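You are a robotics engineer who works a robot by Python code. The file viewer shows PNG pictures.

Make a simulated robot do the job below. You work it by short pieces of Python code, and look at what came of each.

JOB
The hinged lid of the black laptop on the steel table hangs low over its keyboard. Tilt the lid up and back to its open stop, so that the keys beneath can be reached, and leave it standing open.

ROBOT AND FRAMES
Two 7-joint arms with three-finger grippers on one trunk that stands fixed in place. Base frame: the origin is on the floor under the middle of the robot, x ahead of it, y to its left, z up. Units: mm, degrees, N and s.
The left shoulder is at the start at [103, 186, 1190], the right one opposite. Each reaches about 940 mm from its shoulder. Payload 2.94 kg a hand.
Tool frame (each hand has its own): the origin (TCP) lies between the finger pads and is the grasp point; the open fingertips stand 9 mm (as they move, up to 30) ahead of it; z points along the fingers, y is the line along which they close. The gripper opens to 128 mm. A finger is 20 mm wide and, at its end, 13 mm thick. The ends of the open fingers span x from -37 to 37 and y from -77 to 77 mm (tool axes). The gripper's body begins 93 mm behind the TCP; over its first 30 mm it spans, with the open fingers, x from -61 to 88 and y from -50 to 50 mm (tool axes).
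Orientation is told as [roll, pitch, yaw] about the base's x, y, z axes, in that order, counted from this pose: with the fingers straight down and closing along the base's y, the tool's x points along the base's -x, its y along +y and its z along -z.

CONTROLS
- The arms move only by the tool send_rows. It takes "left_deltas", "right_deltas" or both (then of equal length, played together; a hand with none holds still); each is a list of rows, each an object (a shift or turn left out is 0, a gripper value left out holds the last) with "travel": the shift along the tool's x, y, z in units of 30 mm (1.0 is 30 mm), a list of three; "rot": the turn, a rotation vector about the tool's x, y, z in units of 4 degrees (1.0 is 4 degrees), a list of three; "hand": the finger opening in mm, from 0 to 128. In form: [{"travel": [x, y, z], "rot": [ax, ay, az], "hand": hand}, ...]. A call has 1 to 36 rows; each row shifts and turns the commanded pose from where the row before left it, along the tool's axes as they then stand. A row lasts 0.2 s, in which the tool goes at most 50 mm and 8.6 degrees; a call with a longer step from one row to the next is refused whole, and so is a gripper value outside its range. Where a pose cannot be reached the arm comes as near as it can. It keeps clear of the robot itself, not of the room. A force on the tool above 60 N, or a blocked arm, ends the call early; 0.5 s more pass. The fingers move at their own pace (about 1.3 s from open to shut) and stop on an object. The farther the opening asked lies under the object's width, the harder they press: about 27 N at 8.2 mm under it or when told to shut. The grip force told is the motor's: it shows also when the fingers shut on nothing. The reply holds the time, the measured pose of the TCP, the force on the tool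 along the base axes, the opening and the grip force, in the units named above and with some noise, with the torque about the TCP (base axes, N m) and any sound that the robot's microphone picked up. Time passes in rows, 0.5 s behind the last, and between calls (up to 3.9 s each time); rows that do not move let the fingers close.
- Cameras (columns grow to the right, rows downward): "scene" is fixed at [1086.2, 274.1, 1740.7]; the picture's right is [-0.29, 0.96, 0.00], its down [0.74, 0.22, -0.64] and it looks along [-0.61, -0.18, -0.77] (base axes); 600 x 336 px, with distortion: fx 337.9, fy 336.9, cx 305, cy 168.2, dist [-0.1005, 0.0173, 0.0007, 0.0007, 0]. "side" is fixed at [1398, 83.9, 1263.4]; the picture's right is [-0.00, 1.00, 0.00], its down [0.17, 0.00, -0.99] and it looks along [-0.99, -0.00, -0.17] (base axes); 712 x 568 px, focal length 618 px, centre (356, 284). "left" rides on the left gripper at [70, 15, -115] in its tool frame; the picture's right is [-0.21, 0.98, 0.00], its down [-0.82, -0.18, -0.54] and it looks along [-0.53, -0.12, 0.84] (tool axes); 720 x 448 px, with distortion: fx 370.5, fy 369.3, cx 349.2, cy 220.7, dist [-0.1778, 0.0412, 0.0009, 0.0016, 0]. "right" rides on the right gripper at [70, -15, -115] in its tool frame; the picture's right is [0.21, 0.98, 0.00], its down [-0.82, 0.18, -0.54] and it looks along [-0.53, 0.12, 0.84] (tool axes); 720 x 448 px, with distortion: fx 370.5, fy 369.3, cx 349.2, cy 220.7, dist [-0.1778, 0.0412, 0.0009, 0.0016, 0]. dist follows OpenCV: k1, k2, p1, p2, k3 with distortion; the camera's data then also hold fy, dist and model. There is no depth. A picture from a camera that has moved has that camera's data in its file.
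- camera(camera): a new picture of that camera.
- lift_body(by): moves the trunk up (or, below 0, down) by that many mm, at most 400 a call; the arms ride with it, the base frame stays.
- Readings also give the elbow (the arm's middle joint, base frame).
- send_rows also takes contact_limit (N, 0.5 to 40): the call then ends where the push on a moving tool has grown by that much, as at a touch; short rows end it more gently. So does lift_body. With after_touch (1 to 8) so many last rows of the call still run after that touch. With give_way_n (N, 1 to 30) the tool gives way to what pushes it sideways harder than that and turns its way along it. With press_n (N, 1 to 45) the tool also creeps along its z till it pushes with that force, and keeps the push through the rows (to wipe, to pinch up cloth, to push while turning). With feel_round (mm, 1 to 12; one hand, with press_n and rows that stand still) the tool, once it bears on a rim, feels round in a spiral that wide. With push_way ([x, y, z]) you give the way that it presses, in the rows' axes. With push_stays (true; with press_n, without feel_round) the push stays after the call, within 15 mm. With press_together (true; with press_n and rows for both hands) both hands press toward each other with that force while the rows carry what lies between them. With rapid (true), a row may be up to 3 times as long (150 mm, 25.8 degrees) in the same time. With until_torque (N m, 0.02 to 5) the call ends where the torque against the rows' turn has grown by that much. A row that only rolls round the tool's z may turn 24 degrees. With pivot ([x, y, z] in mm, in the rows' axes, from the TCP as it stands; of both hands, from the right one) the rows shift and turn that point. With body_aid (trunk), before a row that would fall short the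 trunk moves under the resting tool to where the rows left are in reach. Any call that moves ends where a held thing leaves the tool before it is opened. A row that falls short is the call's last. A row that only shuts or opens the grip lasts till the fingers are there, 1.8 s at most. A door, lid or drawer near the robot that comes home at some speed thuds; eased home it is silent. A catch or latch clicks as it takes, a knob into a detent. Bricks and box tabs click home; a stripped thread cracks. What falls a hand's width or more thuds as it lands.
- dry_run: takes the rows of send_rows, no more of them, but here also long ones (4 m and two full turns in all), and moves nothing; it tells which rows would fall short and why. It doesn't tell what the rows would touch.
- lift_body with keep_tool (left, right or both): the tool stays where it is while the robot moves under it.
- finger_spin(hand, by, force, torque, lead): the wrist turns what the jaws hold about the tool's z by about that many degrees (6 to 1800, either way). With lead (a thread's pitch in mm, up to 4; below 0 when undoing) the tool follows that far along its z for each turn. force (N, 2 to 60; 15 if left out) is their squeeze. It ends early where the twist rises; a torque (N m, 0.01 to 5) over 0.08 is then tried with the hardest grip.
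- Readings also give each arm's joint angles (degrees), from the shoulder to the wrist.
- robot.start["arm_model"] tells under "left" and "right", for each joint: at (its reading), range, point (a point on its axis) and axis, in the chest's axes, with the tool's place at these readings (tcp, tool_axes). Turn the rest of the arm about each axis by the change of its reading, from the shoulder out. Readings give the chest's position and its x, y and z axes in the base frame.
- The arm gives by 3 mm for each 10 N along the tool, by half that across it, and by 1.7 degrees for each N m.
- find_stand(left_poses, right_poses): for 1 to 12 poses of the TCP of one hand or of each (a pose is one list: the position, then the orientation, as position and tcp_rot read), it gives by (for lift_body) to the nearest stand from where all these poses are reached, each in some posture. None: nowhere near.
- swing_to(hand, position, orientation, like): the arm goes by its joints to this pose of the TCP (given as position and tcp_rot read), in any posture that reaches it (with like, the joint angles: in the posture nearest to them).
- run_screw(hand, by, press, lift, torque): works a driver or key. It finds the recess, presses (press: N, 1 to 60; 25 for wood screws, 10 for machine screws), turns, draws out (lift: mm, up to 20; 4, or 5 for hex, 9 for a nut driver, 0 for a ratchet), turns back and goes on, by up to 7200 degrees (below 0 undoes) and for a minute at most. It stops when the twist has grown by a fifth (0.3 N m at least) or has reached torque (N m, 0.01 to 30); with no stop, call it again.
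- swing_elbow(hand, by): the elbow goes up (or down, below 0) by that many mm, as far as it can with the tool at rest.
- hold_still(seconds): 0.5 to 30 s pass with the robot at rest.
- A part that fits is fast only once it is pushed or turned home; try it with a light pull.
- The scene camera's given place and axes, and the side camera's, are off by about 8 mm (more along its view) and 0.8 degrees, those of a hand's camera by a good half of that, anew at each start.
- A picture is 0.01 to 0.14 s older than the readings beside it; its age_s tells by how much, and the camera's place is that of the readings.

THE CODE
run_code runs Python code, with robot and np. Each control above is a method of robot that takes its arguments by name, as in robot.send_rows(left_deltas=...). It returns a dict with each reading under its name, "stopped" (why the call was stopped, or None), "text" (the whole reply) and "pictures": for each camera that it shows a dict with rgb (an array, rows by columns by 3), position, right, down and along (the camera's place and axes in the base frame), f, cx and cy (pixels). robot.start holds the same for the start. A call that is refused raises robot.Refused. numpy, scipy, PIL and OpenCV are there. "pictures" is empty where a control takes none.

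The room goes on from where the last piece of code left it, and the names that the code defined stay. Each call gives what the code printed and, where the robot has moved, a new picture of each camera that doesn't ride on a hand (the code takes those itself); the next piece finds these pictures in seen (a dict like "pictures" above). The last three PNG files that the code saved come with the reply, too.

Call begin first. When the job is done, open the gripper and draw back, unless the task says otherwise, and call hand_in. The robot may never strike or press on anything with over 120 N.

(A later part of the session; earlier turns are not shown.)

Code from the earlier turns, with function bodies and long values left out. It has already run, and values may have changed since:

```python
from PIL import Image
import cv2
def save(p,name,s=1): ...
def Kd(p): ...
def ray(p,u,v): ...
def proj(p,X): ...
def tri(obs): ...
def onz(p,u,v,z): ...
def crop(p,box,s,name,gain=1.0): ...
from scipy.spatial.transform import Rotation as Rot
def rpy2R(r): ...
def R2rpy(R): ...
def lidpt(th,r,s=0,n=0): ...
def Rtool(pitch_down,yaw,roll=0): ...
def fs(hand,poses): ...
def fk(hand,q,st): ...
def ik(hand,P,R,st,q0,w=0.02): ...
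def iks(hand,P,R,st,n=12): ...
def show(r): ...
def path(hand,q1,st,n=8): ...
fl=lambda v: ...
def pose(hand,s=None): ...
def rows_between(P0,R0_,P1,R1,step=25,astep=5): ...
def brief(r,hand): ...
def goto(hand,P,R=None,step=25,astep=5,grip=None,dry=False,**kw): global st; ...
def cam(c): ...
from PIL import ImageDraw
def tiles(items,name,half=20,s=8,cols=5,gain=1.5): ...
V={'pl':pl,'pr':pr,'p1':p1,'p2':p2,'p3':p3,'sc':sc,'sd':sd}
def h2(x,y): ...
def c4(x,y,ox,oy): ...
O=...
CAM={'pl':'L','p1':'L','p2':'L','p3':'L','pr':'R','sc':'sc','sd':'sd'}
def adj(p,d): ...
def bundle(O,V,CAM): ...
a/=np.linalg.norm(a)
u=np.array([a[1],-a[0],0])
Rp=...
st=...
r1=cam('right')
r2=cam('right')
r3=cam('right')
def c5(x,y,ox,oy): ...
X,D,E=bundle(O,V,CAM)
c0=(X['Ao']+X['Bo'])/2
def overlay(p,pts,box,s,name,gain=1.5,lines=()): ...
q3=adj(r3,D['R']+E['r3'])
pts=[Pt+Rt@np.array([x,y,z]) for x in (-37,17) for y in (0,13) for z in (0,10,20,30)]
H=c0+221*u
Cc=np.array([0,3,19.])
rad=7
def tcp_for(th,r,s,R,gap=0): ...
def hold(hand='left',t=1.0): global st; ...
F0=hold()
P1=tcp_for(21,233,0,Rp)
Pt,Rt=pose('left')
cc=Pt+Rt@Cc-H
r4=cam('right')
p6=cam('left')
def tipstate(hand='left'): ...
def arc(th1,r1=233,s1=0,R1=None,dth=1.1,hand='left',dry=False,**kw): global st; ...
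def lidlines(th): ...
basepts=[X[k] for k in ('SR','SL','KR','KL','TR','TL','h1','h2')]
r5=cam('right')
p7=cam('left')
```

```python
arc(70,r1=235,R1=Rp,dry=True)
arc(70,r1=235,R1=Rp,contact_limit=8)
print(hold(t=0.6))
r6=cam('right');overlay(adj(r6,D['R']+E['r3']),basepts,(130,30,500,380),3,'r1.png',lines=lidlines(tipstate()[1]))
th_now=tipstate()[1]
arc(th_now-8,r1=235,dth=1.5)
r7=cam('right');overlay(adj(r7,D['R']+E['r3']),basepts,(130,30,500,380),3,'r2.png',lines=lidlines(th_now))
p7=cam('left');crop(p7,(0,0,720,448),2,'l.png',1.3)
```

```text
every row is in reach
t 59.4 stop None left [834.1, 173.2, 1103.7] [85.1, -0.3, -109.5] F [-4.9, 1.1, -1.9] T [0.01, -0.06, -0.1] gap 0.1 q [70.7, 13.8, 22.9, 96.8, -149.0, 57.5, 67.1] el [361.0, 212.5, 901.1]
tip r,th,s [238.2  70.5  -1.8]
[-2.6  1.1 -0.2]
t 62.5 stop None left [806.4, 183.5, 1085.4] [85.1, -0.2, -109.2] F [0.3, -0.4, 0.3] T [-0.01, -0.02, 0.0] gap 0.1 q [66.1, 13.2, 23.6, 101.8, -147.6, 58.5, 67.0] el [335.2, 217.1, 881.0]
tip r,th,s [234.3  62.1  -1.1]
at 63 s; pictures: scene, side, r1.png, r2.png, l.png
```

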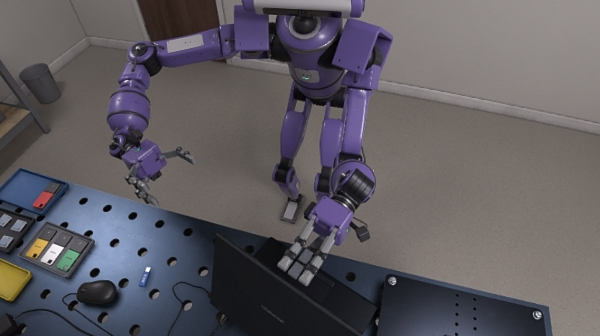

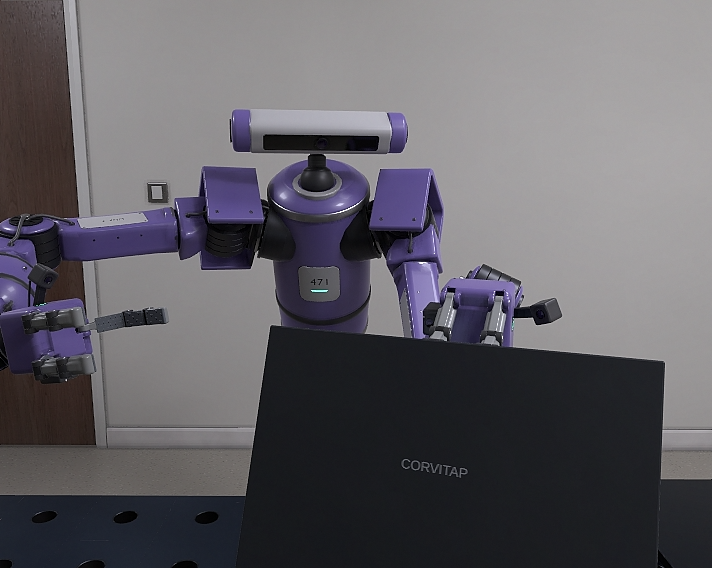

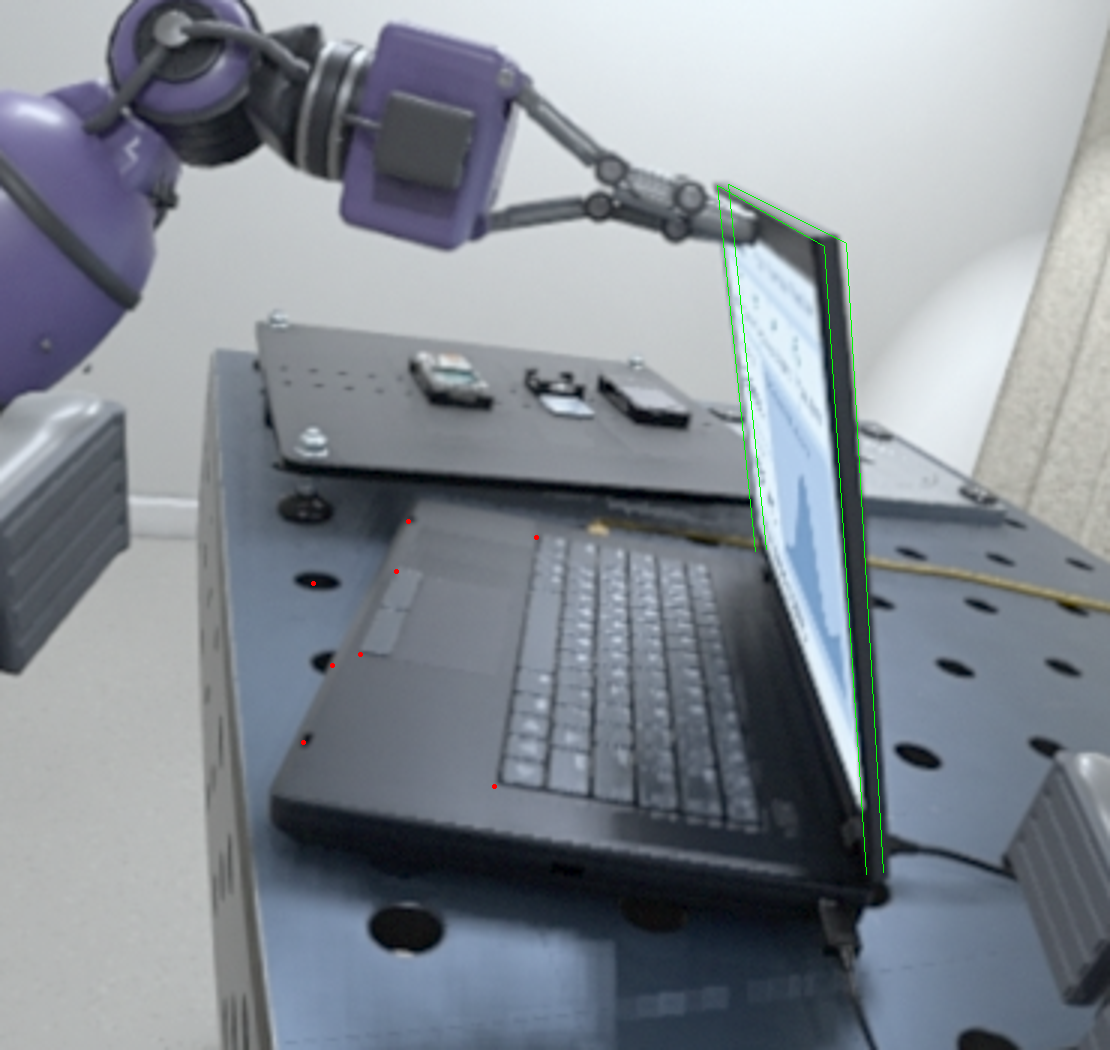

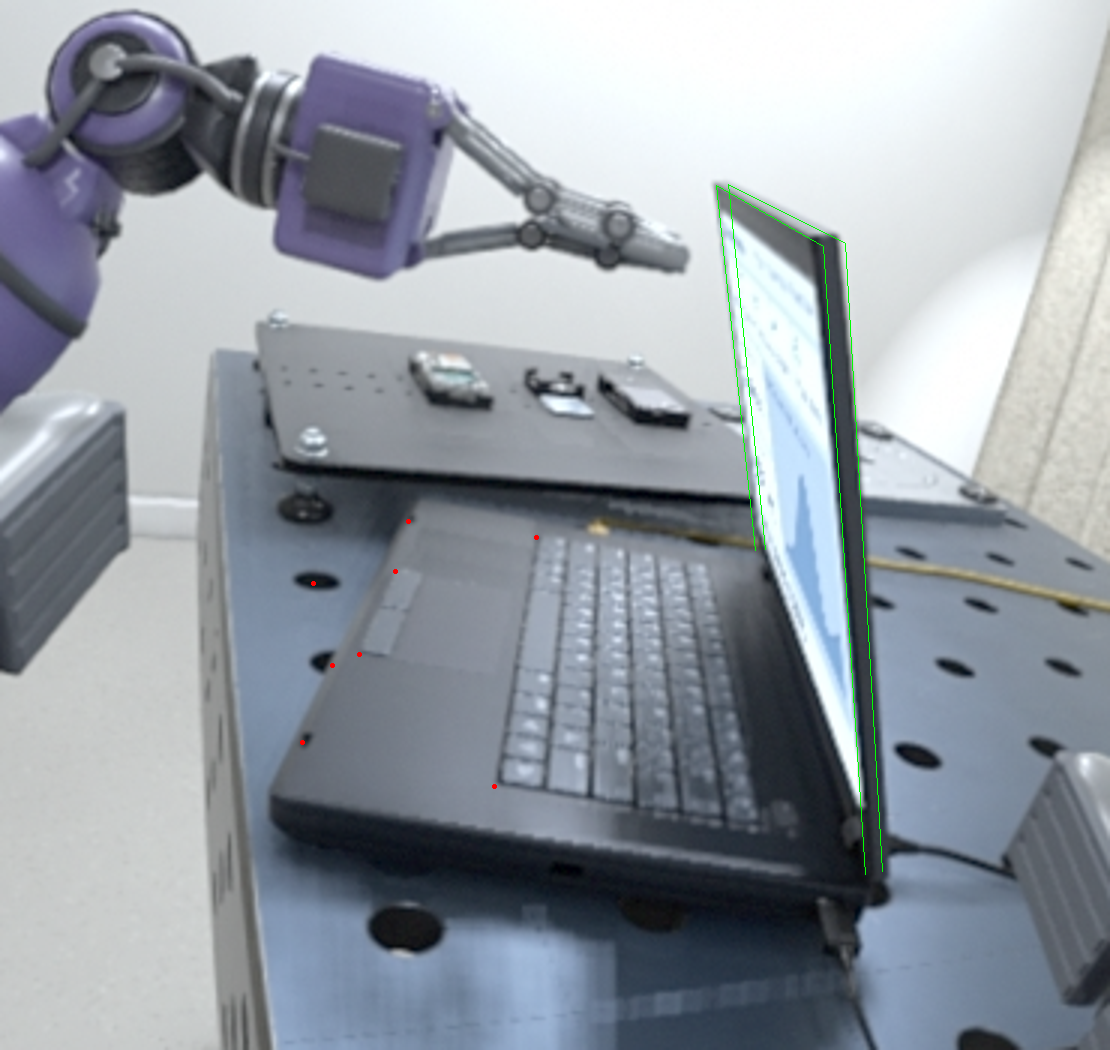

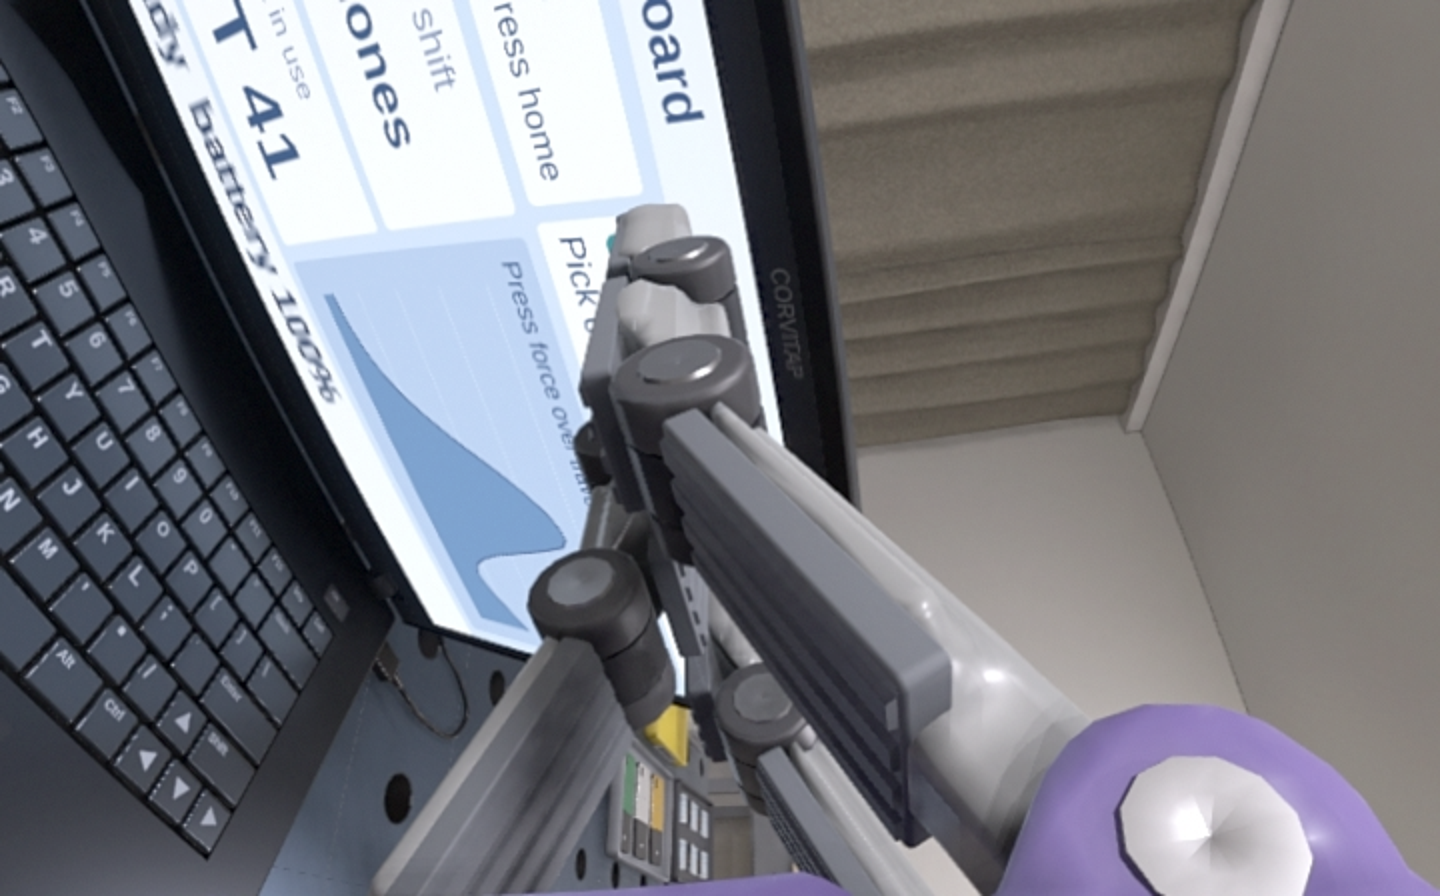

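```python
Pt,Rt=pose('left')
Rp2=Rtool(0,-12,180)@Rot.from_euler('z',90,degrees=True).as_matrix();print(Rp2.round(2))
goto('left',Pt-35*u,Rp2,step=15)
for i in range(2):
    st=robot.lift_body(by=-100,keep_tool='both')
    brief(st,'left');brief(st,'right');print(st['chest position'],st['chest axes'][2],st['trunk travel left (down, up)'],fk('left',st['left_joint angles'],st)[2][1].round())
    if st['stopped']:break
```

```text
[[-0.21 -0.    0.98]
 [-0.98 -0.   -0.21]
 [ 0.   -1.   -0.  ]]
t 73.0 stop None left [774.0, 196.1, 1085.5] [-90.0, 0.0, 77.6] F [0.7, 0.3, 0.0] T [0.0, 0.01, 0.01] gap 0.1 q [54.7, 39.2, -1.2, 110.3, -164.6, 40.8, -65.9] el [289.9, 374.9, 900.7]
t 75.2 stop None left [772.6, 196.7, 1085.6] [-90.1, 0.1, 77.7] F [0.6, -0.1, 0.3] T [0.02, -0.01, 0.0] gap 0.1 q [67.3, 45.7, 2.0, 115.6, -158.4, 53.6, -64.7] el [343.5, 392.5, 852.4]
t 75.2 stop None right [665.7, -200.5, 1082.6] [178.8, 80.1, 68.5] F [-0.1, 0.4, 0.4] T [0.02, 0.02, -0.05] gap 127.9 q [82.5, 95.0, -52.8, 95.8, 25.9, 49.6, -111.4] el [267.3, -527.2, 1093.7]
[78.3, -0.4, 1074.0] [0.5846, 0.0, 0.8114] [-275.0, 272.0] [ 118.  194. 1061.]
t 77.5 stop None left [772.9, 196.3, 1085.4] [-90.0, 0.0, 77.7] F [-0.1, 0.1, 0.3] T [0.01, -0.02, -0.03] gap 0.1 q [83.4, 52.5, 3.9, 117.7, -151.4, 66.5, -63.5] el [412.2, 394.5, 811.4]
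t 77.5 stop None right [666.9, -199.8, 1081.3] [179.0, 80.2, 68.8] F [0.1, -0.2, 0.3] T [0.01, -0.01, 0.01] gap 127.9 q [92.9, 103.9, -48.1, 100.2, 24.6, 46.3, -99.5] el [263.0, -529.0, 1035.6]
[102.7, -0.4, 975.4] [0.6554, 0.0, 0.7553] [-175.0, 372.0] [146. 193. 962.]
at 78 s; pictures: scene, side
```

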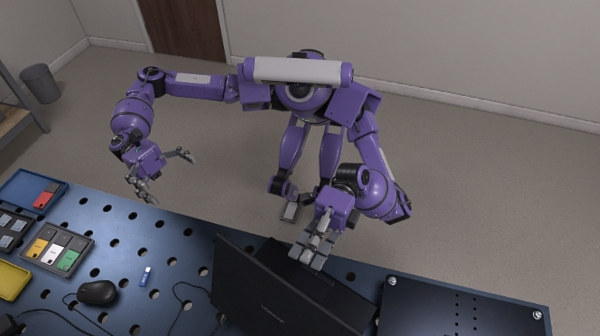

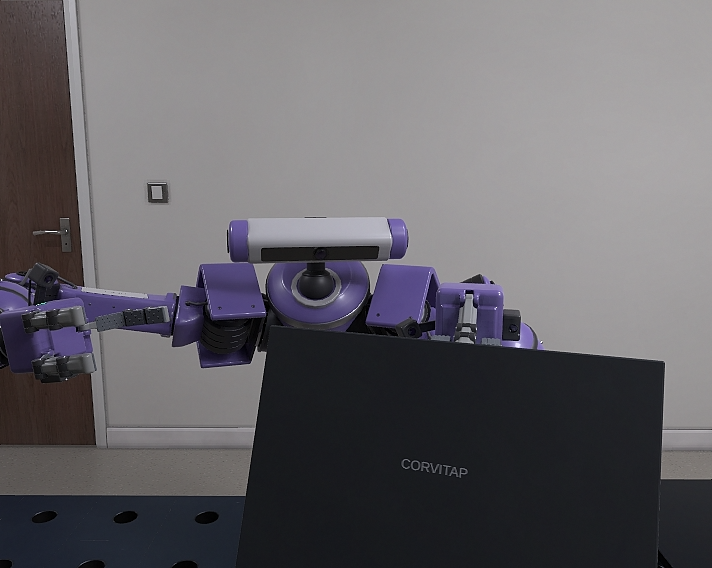

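```python
Cc=np.array([0,0,19.])
def Rb(pd,yaw): return Rtool(pd,yaw,180)@Rot.from_euler('z',90,degrees=True).as_matrix()
Rq=Rb(0,-19.3)
goto('left',tcp_for(65,235,0,Rq),Rq,step=10,contact_limit=3)
print(tipstate())
arc(95,r1=236,R1=Rq,dry=True)
arc(95,r1=236,R1=Rq,contact_limit=8)
r8=cam('right');overlay(adj(r8,D['R']+E['r3']),basepts,(130,30,560,380),3,'r1.png',lines=lidlines(tipstate()[1]))
p7=cam('left');crop(p7,(0,0,720,448),2,'l.png',1.3)
```

```text
t 81.8 stop None left [816.4, 182.0, 1092.4] [-89.8, 0.0, 70.6] F [0.1, 0.1, -0.4] T [-0.04, -0.04, -0.01] gap 0.1 q [88.0, 52.8, 1.6, 106.9, -141.4, 58.2, -71.7] el [429.6, 387.6, 827.8]
(np.float64(234.61447177070218), np.float64(64.86625747624831), np.float64(0.7135831417444359))
every row is in reach
t 88.0 stop None left [928.5, 140.8, 1119.0] [-90.2, 0.1, 70.4] F [-2.9, 0.4, 1.3] T [-0.01, -0.01, -0.03] gap 0.1 q [104.6, 45.7, -8.0, 80.7, -142.2, 48.4, -80.6] el [483.6, 320.2, 881.8]
tip r,th,s [236.5  95.   -1.2]
at 89 s; pictures: scene, side, r1.png, l.png
```

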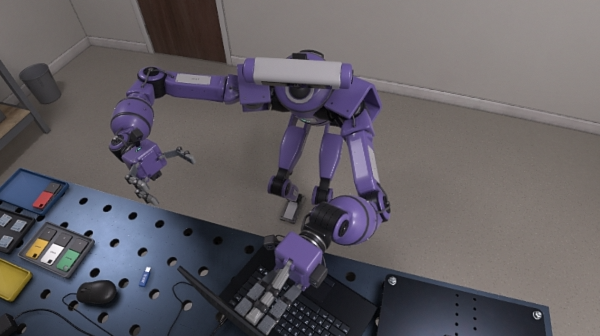

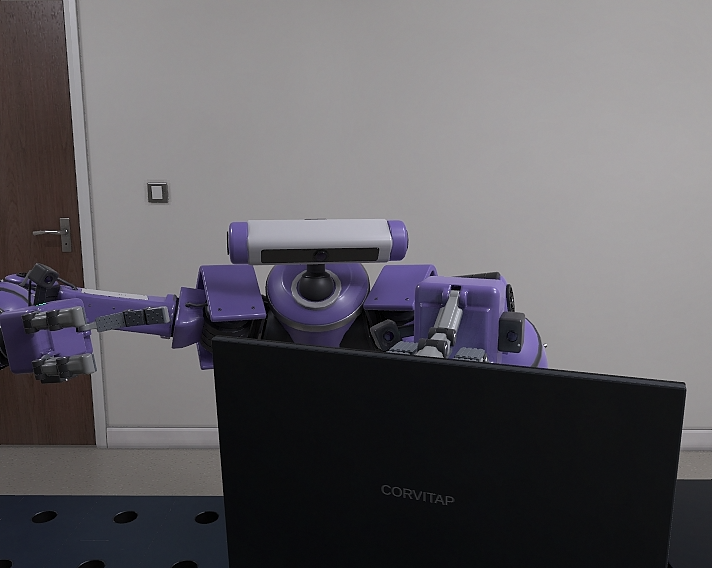

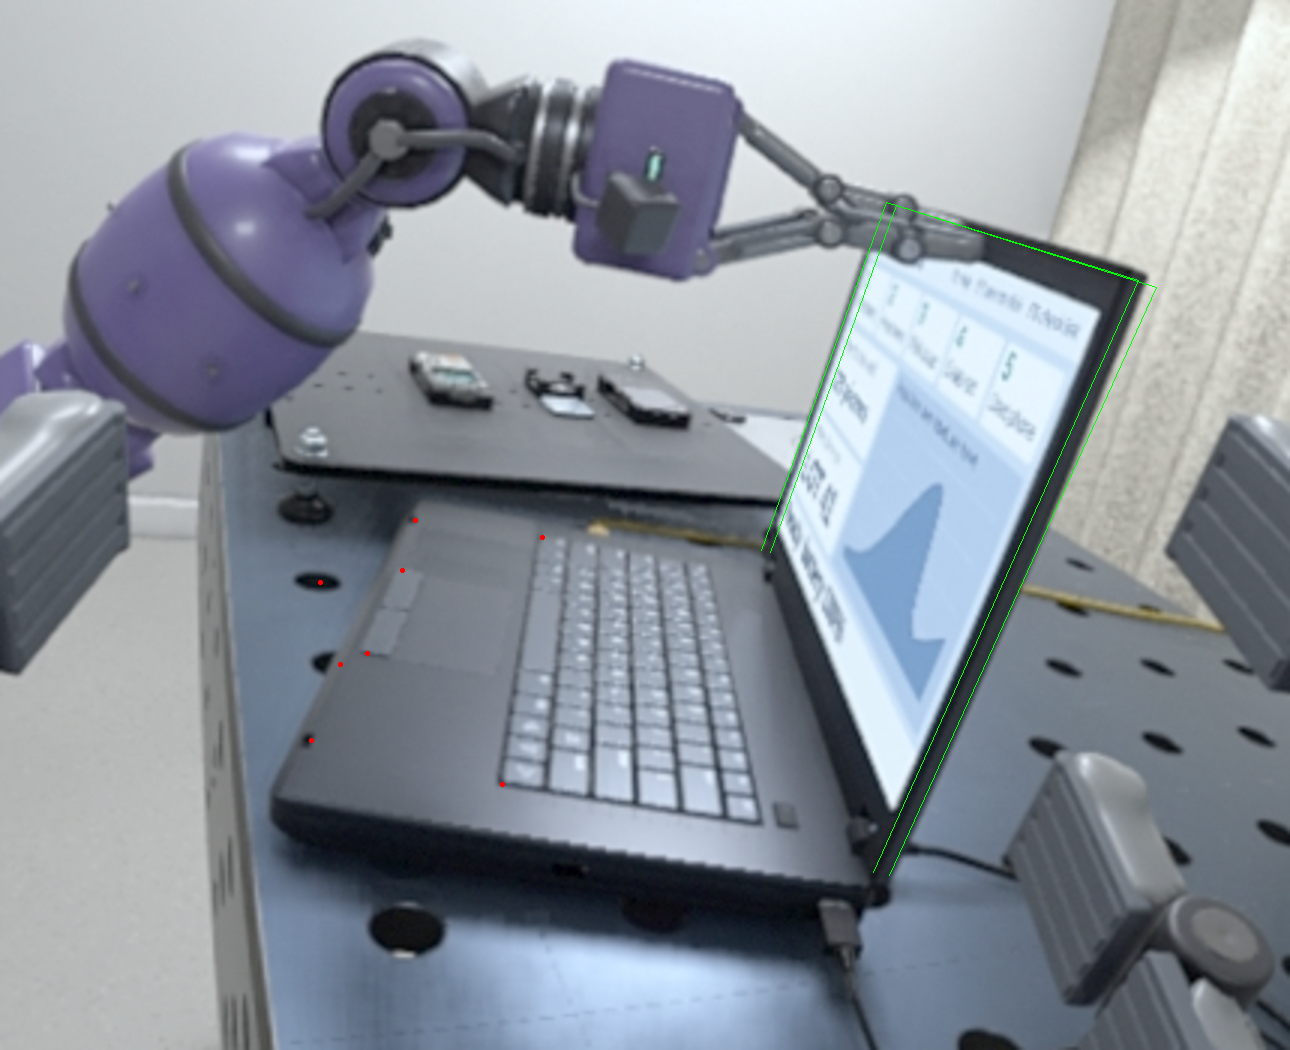

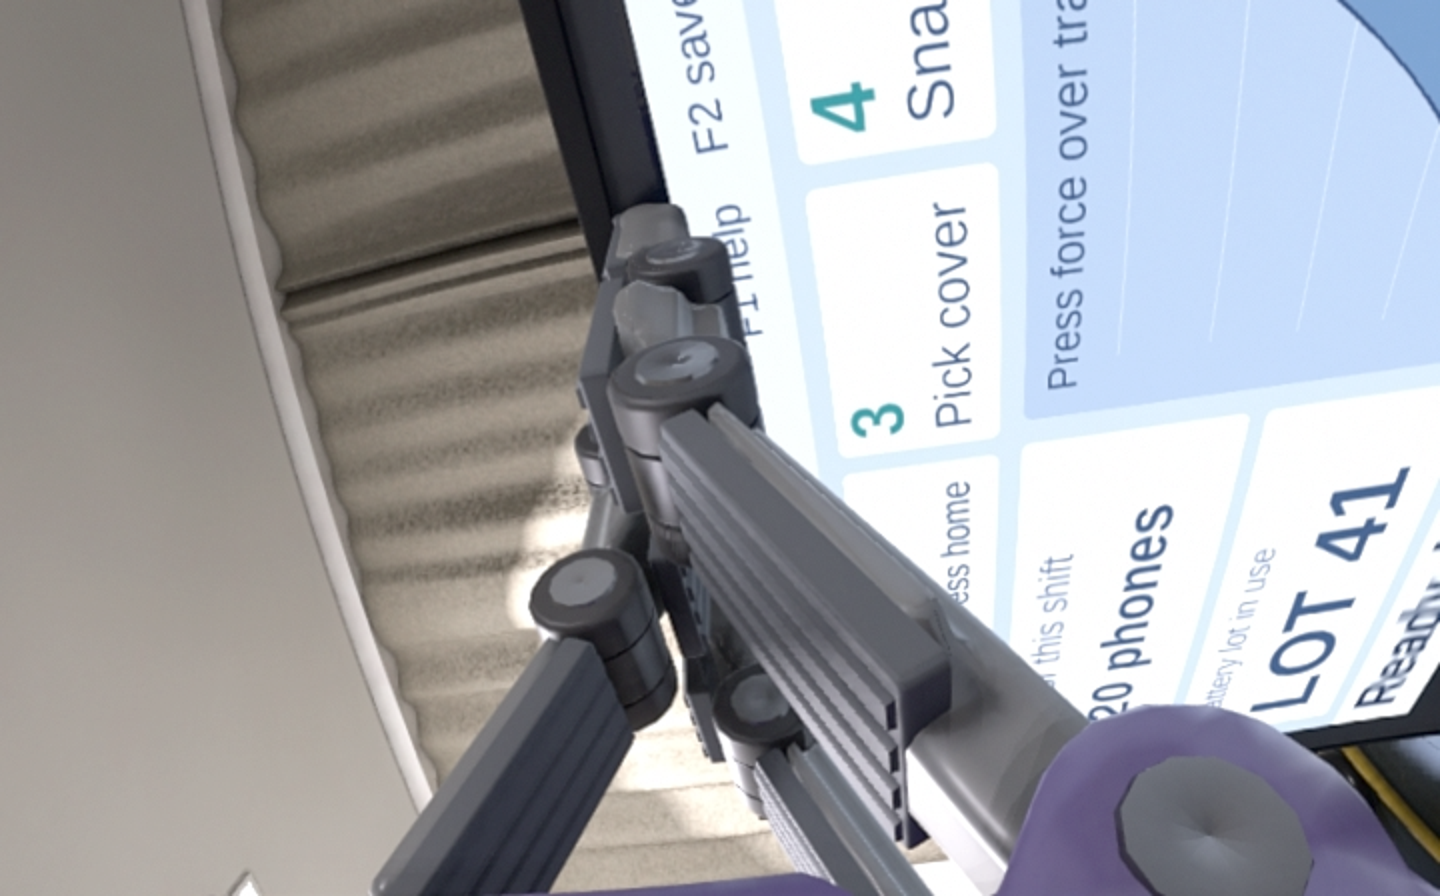

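```python
for th,R1 in [(110,Rb(-5,-12)),(118,Rb(-8,-8)),(125,Rb(-8,-6)),(130,Rb(-8,-6))]:
    print(th,tcp_for(th,236,0,R1).round());arc(th,r1=236,R1=R1,dry=True)
for th in (120,124,128,132,136):
  for s in (0,-60,-130):
    out=[]
    for pd in (-5,-12):
        P=tcp_for(th,236,s,Rb(pd,-8));yaw=np.degrees(np.arctan2(P[1]-193,P[0]-160));R1=Rb(pd,yaw);P=tcp_for(th,236,s,R1)
        out.append(fs('left',[list(P)+list(R2rpy(R1))]))
    print(th,s,P.round(),out)
```

```text
110 [ 986.  119. 1106.]
every row is in reach
118 [1014.  108. 1092.]
left hand would fall short: row 18 (row 18: joint 5 at its end (1 is at the shoulder); short by 5.0 mm and 1.0 degrees; another posture of the arm reaches the last pose; with body_aid the robot looks for a place from which the rows are in reach)
125 [1038.   99. 1078.]
left hand would fall short: row 22 (row 22: joint 5 at its end (1 is at the shoulder); short by 5.0 mm and 2.0 degrees; another posture of the arm reaches the last pose; with body_aid the robot looks for a place from which the rows are in reach)
130 [1053.   94. 1066.]
every row is in reach
120 0 [1021.  105. 1087.] [0.0, -100.0]
120 -60 [1002.   49. 1087.] [0.0, -100.0]
120 -130 [ 979.  -15. 1087.] [0.0, -100.0]
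124 0 [1035.  100. 1079.] [0.0, -100.0]
124 -60 [1015.   45. 1079.] [0.0, -100.0]
124 -130 [ 992.  -20. 1079.] [0.0, -100.0]
128 0 [1048.   96. 1069.] [-100.0, -100.0]
128 -60 [1028.   40. 1069.] [-100.0, -100.0]
128 -130 [1005.  -24. 1069.] [0.0, -100.0]
132 0 [1060.   92. 1059.] [None, -100.0]
132 -60 [1040.   36. 1059.] [-100.0, -100.0]
132 -130 [1017.  -28. 1059.] [-100.0, -100.0]
136 0 [1071.   88. 1048.] [None, None]
136 -60 [1052.   32. 1048.] [None, -100.0]
136 -130 [1029.  -33. 1048.] [-100.0, -100.0]
at 89 s; pictures: scene, side
```

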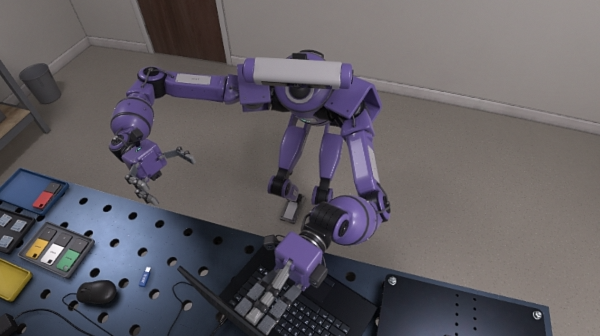

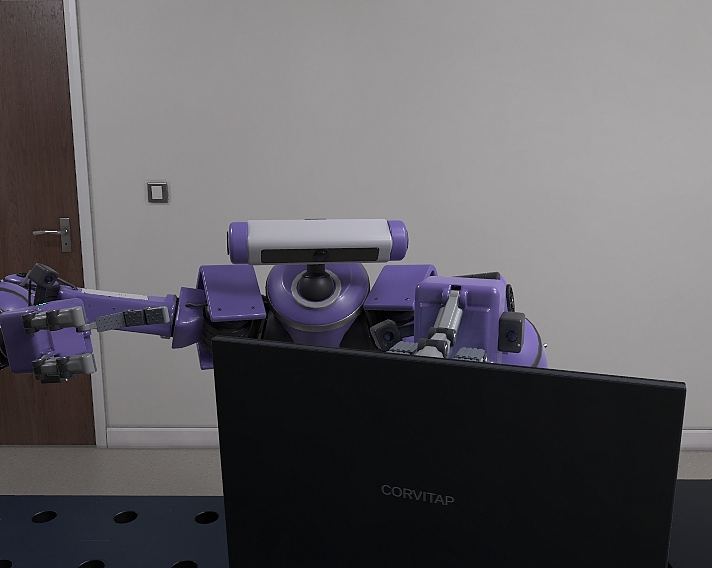

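```python
def gray(p): return cv2.GaussianBlur(cv2.cvtColor(p['rgb'],cv2.COLOR_RGB2GRAY).astype(np.float32),(0,0),0.8)
def shift(p,ref,box,m=14):
    x0,y0,x1,y1=box;g=gray(p);t=gray(ref)[y0:y1,x0:x1]
    c=cv2.matchTemplate(g[y0-m:y1+m,x0-m:x1+m],t,cv2.TM_CCOEFF_NORMED)
    j,i=np.unravel_index(c.argmax(),c.shape)
    def sub(a_,b_,c_):return 0.5*(a_-c_)/(a_-2*b_+c_)
    dx=sub(c[j,i-1],c[j,i],c[j,i+1]) if 0<i<2*m else 0;dy=sub(c[j-1,i],c[j,i],c[j+1,i]) if 0<j<2*m else 0
    return np.array([i-m+dx,j-m+dy]).round(1),round(float(c.max()),2)
def basecheck(ref):
    p=cam('right')
    f=shift(p,ref,(212,268,245,310));k=shift(p,ref,(290,275,345,300));t=shift(p,ref,(245,328,290,355))
    print('  front',f,'keys',k,'table',t);return p,np.linalg.norm(f[0]-t[0])
for th in (99,103,107,111):
    arc(th,r1=238,R1=Rb(-2,-19.3),dth=0.7,contact_limit=5)
    r9,mv=basecheck(r8)
    if st['stopped'] or mv>1.0:break
overlay(adj(r9,D['R']+E['r3']),basepts,(170,30,620,380),3,'r1.png',lines=lidlines(tipstate()[1]))
p7=cam('left');crop(p7,(0,0,720,448),2,'l.png',1.3)
```

```text
t 90.3 stop None left [944.7, 137.2, 1117.1] [-91.6, 0.2, 70.6] F [-3.8, -0.1, -0.8] T [0.02, 0.03, -0.05] gap 0.1 q [105.7, 44.3, -8.7, 76.9, -142.8, 44.5, -81.8] el [488.3, 307.6, 886.7]
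tip r,th,s [236.5  99.    0.9]
  front (array([0., 0.]), 1.0) keys (array([-0.1,  0. ]), 1.0) table (array([0.5, 0.1]), 0.96)
t 92.0 stop None left [961.3, 132.2, 1116.0] [-91.9, -0.1, 70.9] F [-3.0, 1.0, -0.1] T [-0.03, 0.01, -0.13] gap 0.1 q [107.5, 43.2, -9.9, 72.8, -142.9, 42.1, -83.2] el [492.9, 297.8, 893.6]
tip r,th,s [238.4 103.1   1.7]
  front (array([0. , 0.1]), 1.0) keys (array([-0.,  0.]), 0.99) table (array([ 0.2, -0. ]), 0.94)
t 93.6 stop None left [976.2, 124.6, 1112.7] [-92.3, -0.1, 70.7] F [-3.1, 2.9, 0.5] T [-0.02, 0.02, -0.06] gap 0.1 q [109.1, 42.0, -10.9, 68.5, -142.3, 39.1, -85.0] el [495.3, 286.9, 899.7]
tip r,th,s [239.1 107.2  -0.6]
  front (array([0.1, 0.1]), 1.0) keys (array([-0. ,  0.1]), 0.98) table (array([0.3, 0.1]), 0.96)
t 95.3 stop None left [989.7, 120.2, 1107.2] [-92.4, -0.2, 70.8] F [-1.1, 2.0, 1.4] T [-0.02, -0.03, 0.0] gap 0.1 q [110.6, 40.9, -12.0, 64.2, -141.4, 36.5, -86.8] el [501.3, 280.5, 903.7]
tip r,th,s [ 2.381e+02  1.108e+02 -2.000e-01]
  front (array([0.3, 0.1]), 0.99) keys (array([-0. ,  0.1]), 0.98) table (array([0.1, 0.1]), 0.98)
at 96 s; pictures: scene, side, r1.png, l.png
```

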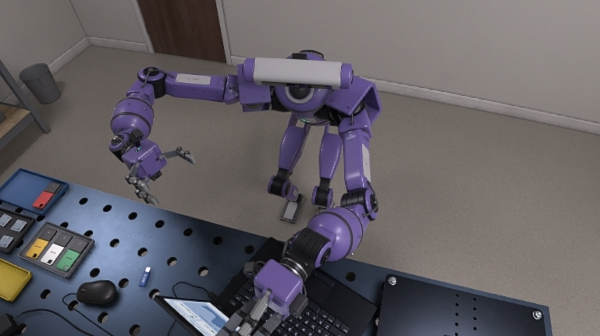

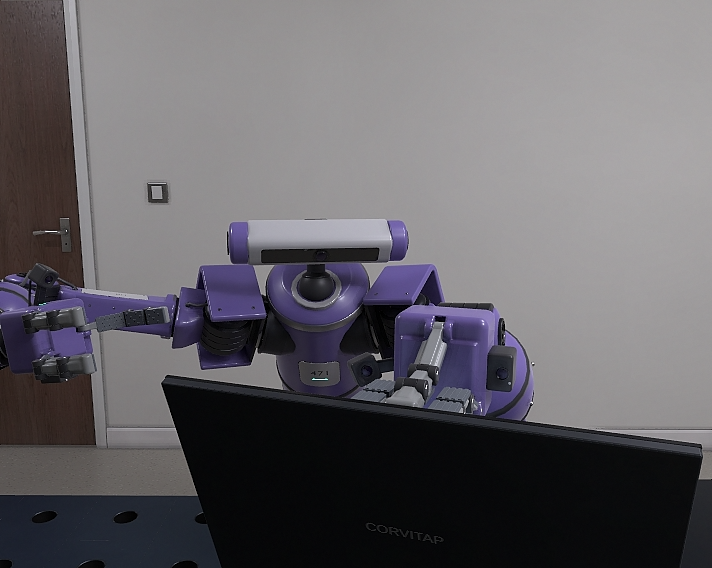

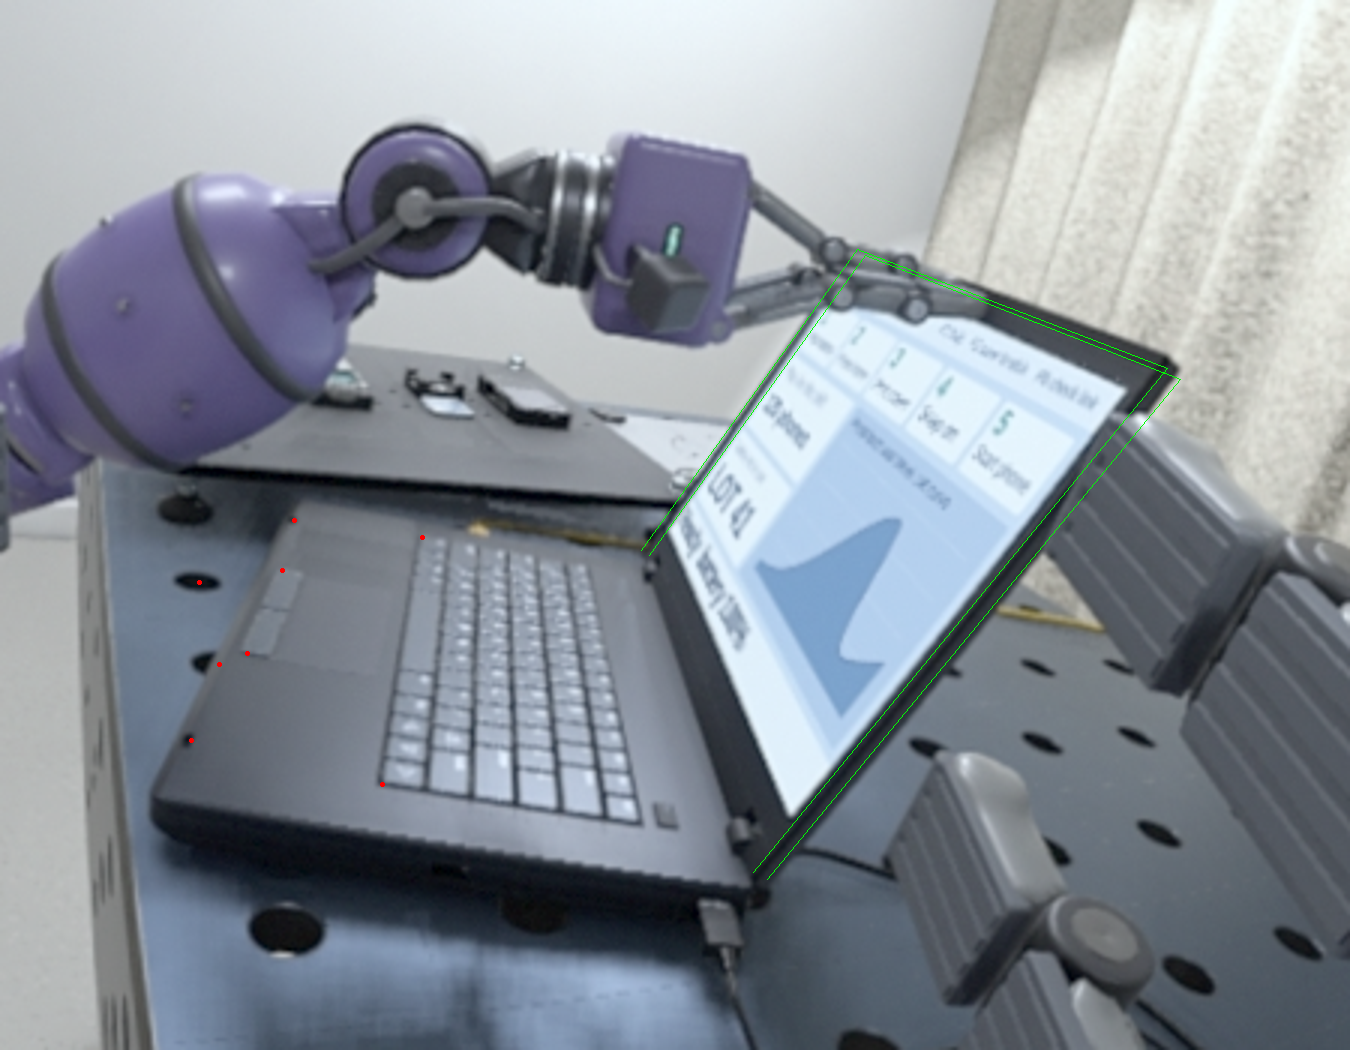

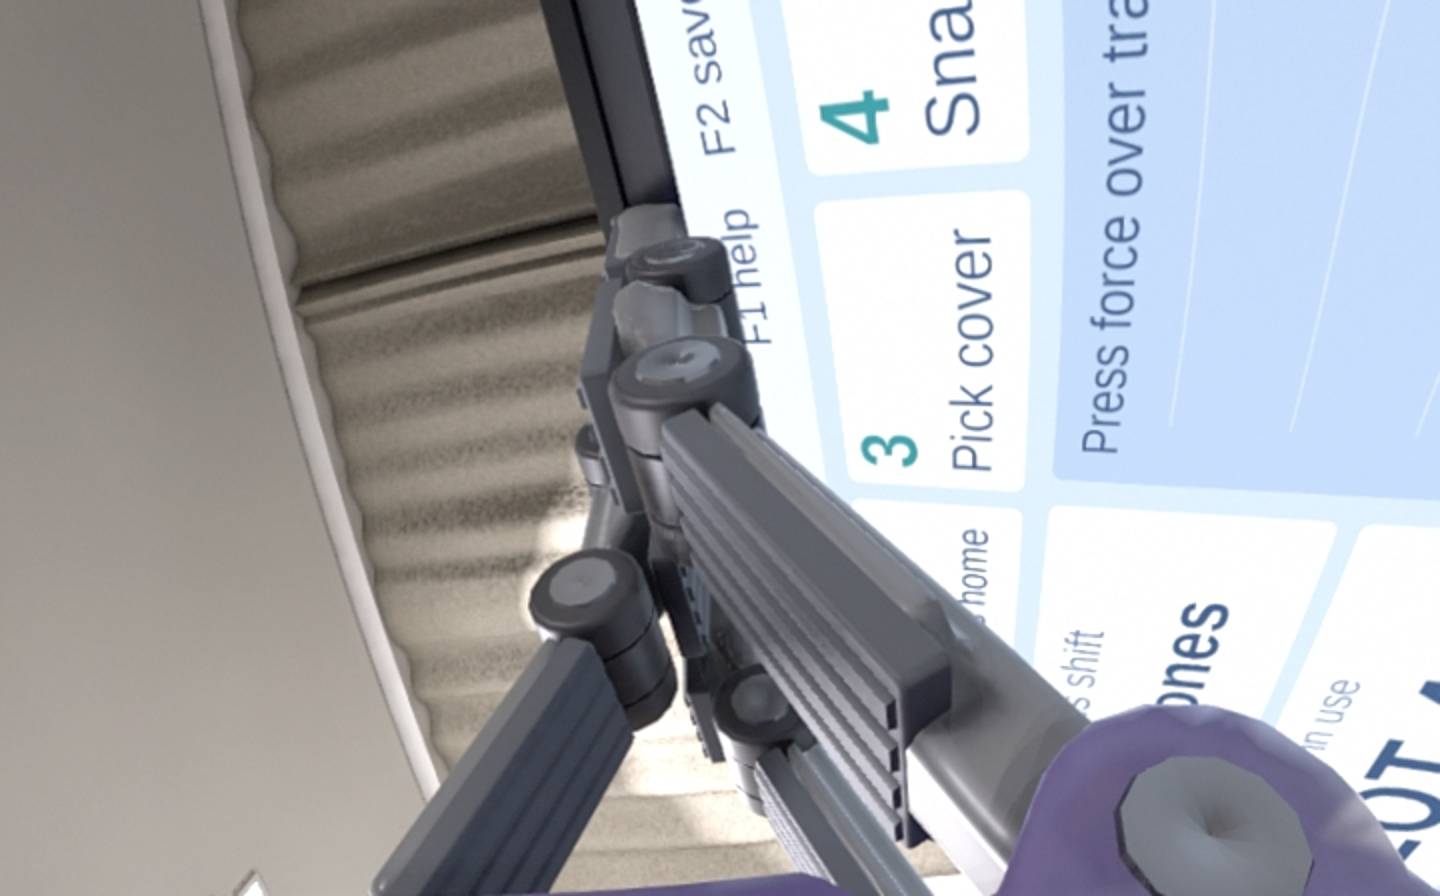

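```python
def arc_ok(th,**kw):
    import io,contextlib
    b=io.StringIO()
    with contextlib.redirect_stdout(b): arc(th,dry=True,**kw)
    t=b.getvalue()
    if 'every row' not in t: print(th,t)
    return 'every row' in t
for th in (114,117,120,123,126):
    R1=Rb(-3,-18)
    if not arc_ok(th,r1=240,R1=R1,dth=0.6):break
    arc(th,r1=240,R1=R1,dth=0.6,contact_limit=5)
    r9,mv=basecheck(r8)
    if st['stopped'] or mv>1.0:break
overlay(adj(r9,D['R']+E['r3']),basepts,(170,30,620,380),3,'r1.png',lines=lidlines(tipstate()[1]))
p7=cam('left');crop(p7,(0,0,720,448),2,'l.png',1.3)
```

```text
t 99.9 stop None left [1001.9, 115.2, 1103.6] [-92.6, 0.4, 71.8] F [-1.6, 1.7, 0.7] T [0.0, 0.02, -0.05] gap 0.1 q [112.1, 39.4, -12.4, 60.7, -143.3, 34.6, -86.2] el [504.3, 268.6, 906.8]
tip r,th,s [239.5 114.1  -0.6]
  front (array([0.3, 0.1]), 0.99) keys (array([-0.1, -0. ]), 0.99) table (array([-0.2, -0. ]), 1.0)
t 101.4 stop None left [1011.4, 112.5, 1098.9] [-93.2, 0.2, 72.1] F [-2.0, 0.7, 1.2] T [-0.01, 0.03, -0.09] gap 0.1 q [112.9, 38.5, -13.0, 57.6, -143.2, 32.0, -87.3] el [504.9, 261.0, 910.4]
tip r,th,s [2.393e+02 1.166e+02 1.000e-01]
  front (array([0.5, 0.3]), 0.96) keys (array([-0.1,  0. ]), 0.99) table (array([-0.1, -0. ]), 1.0)
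t 103.3 stop None left [1024.5, 107.9, 1094.2] [-92.8, -0.2, 72.0] F [-1.9, 0.1, 1.4] T [-0.07, 0.02, -0.08] gap 0.1 q [114.8, 37.8, -14.4, 52.9, -140.8, 29.6, -90.2] el [511.8, 257.4, 920.9]
tip r,th,s [241.3 120.1   0. ]
  front (array([1. , 0.5]), 0.94) keys (array([-0.1, -0. ]), 0.99) table (array([-0.3, -0.2]), 0.98)
at 104 s; pictures: scene, side, r1.png, l.png
```

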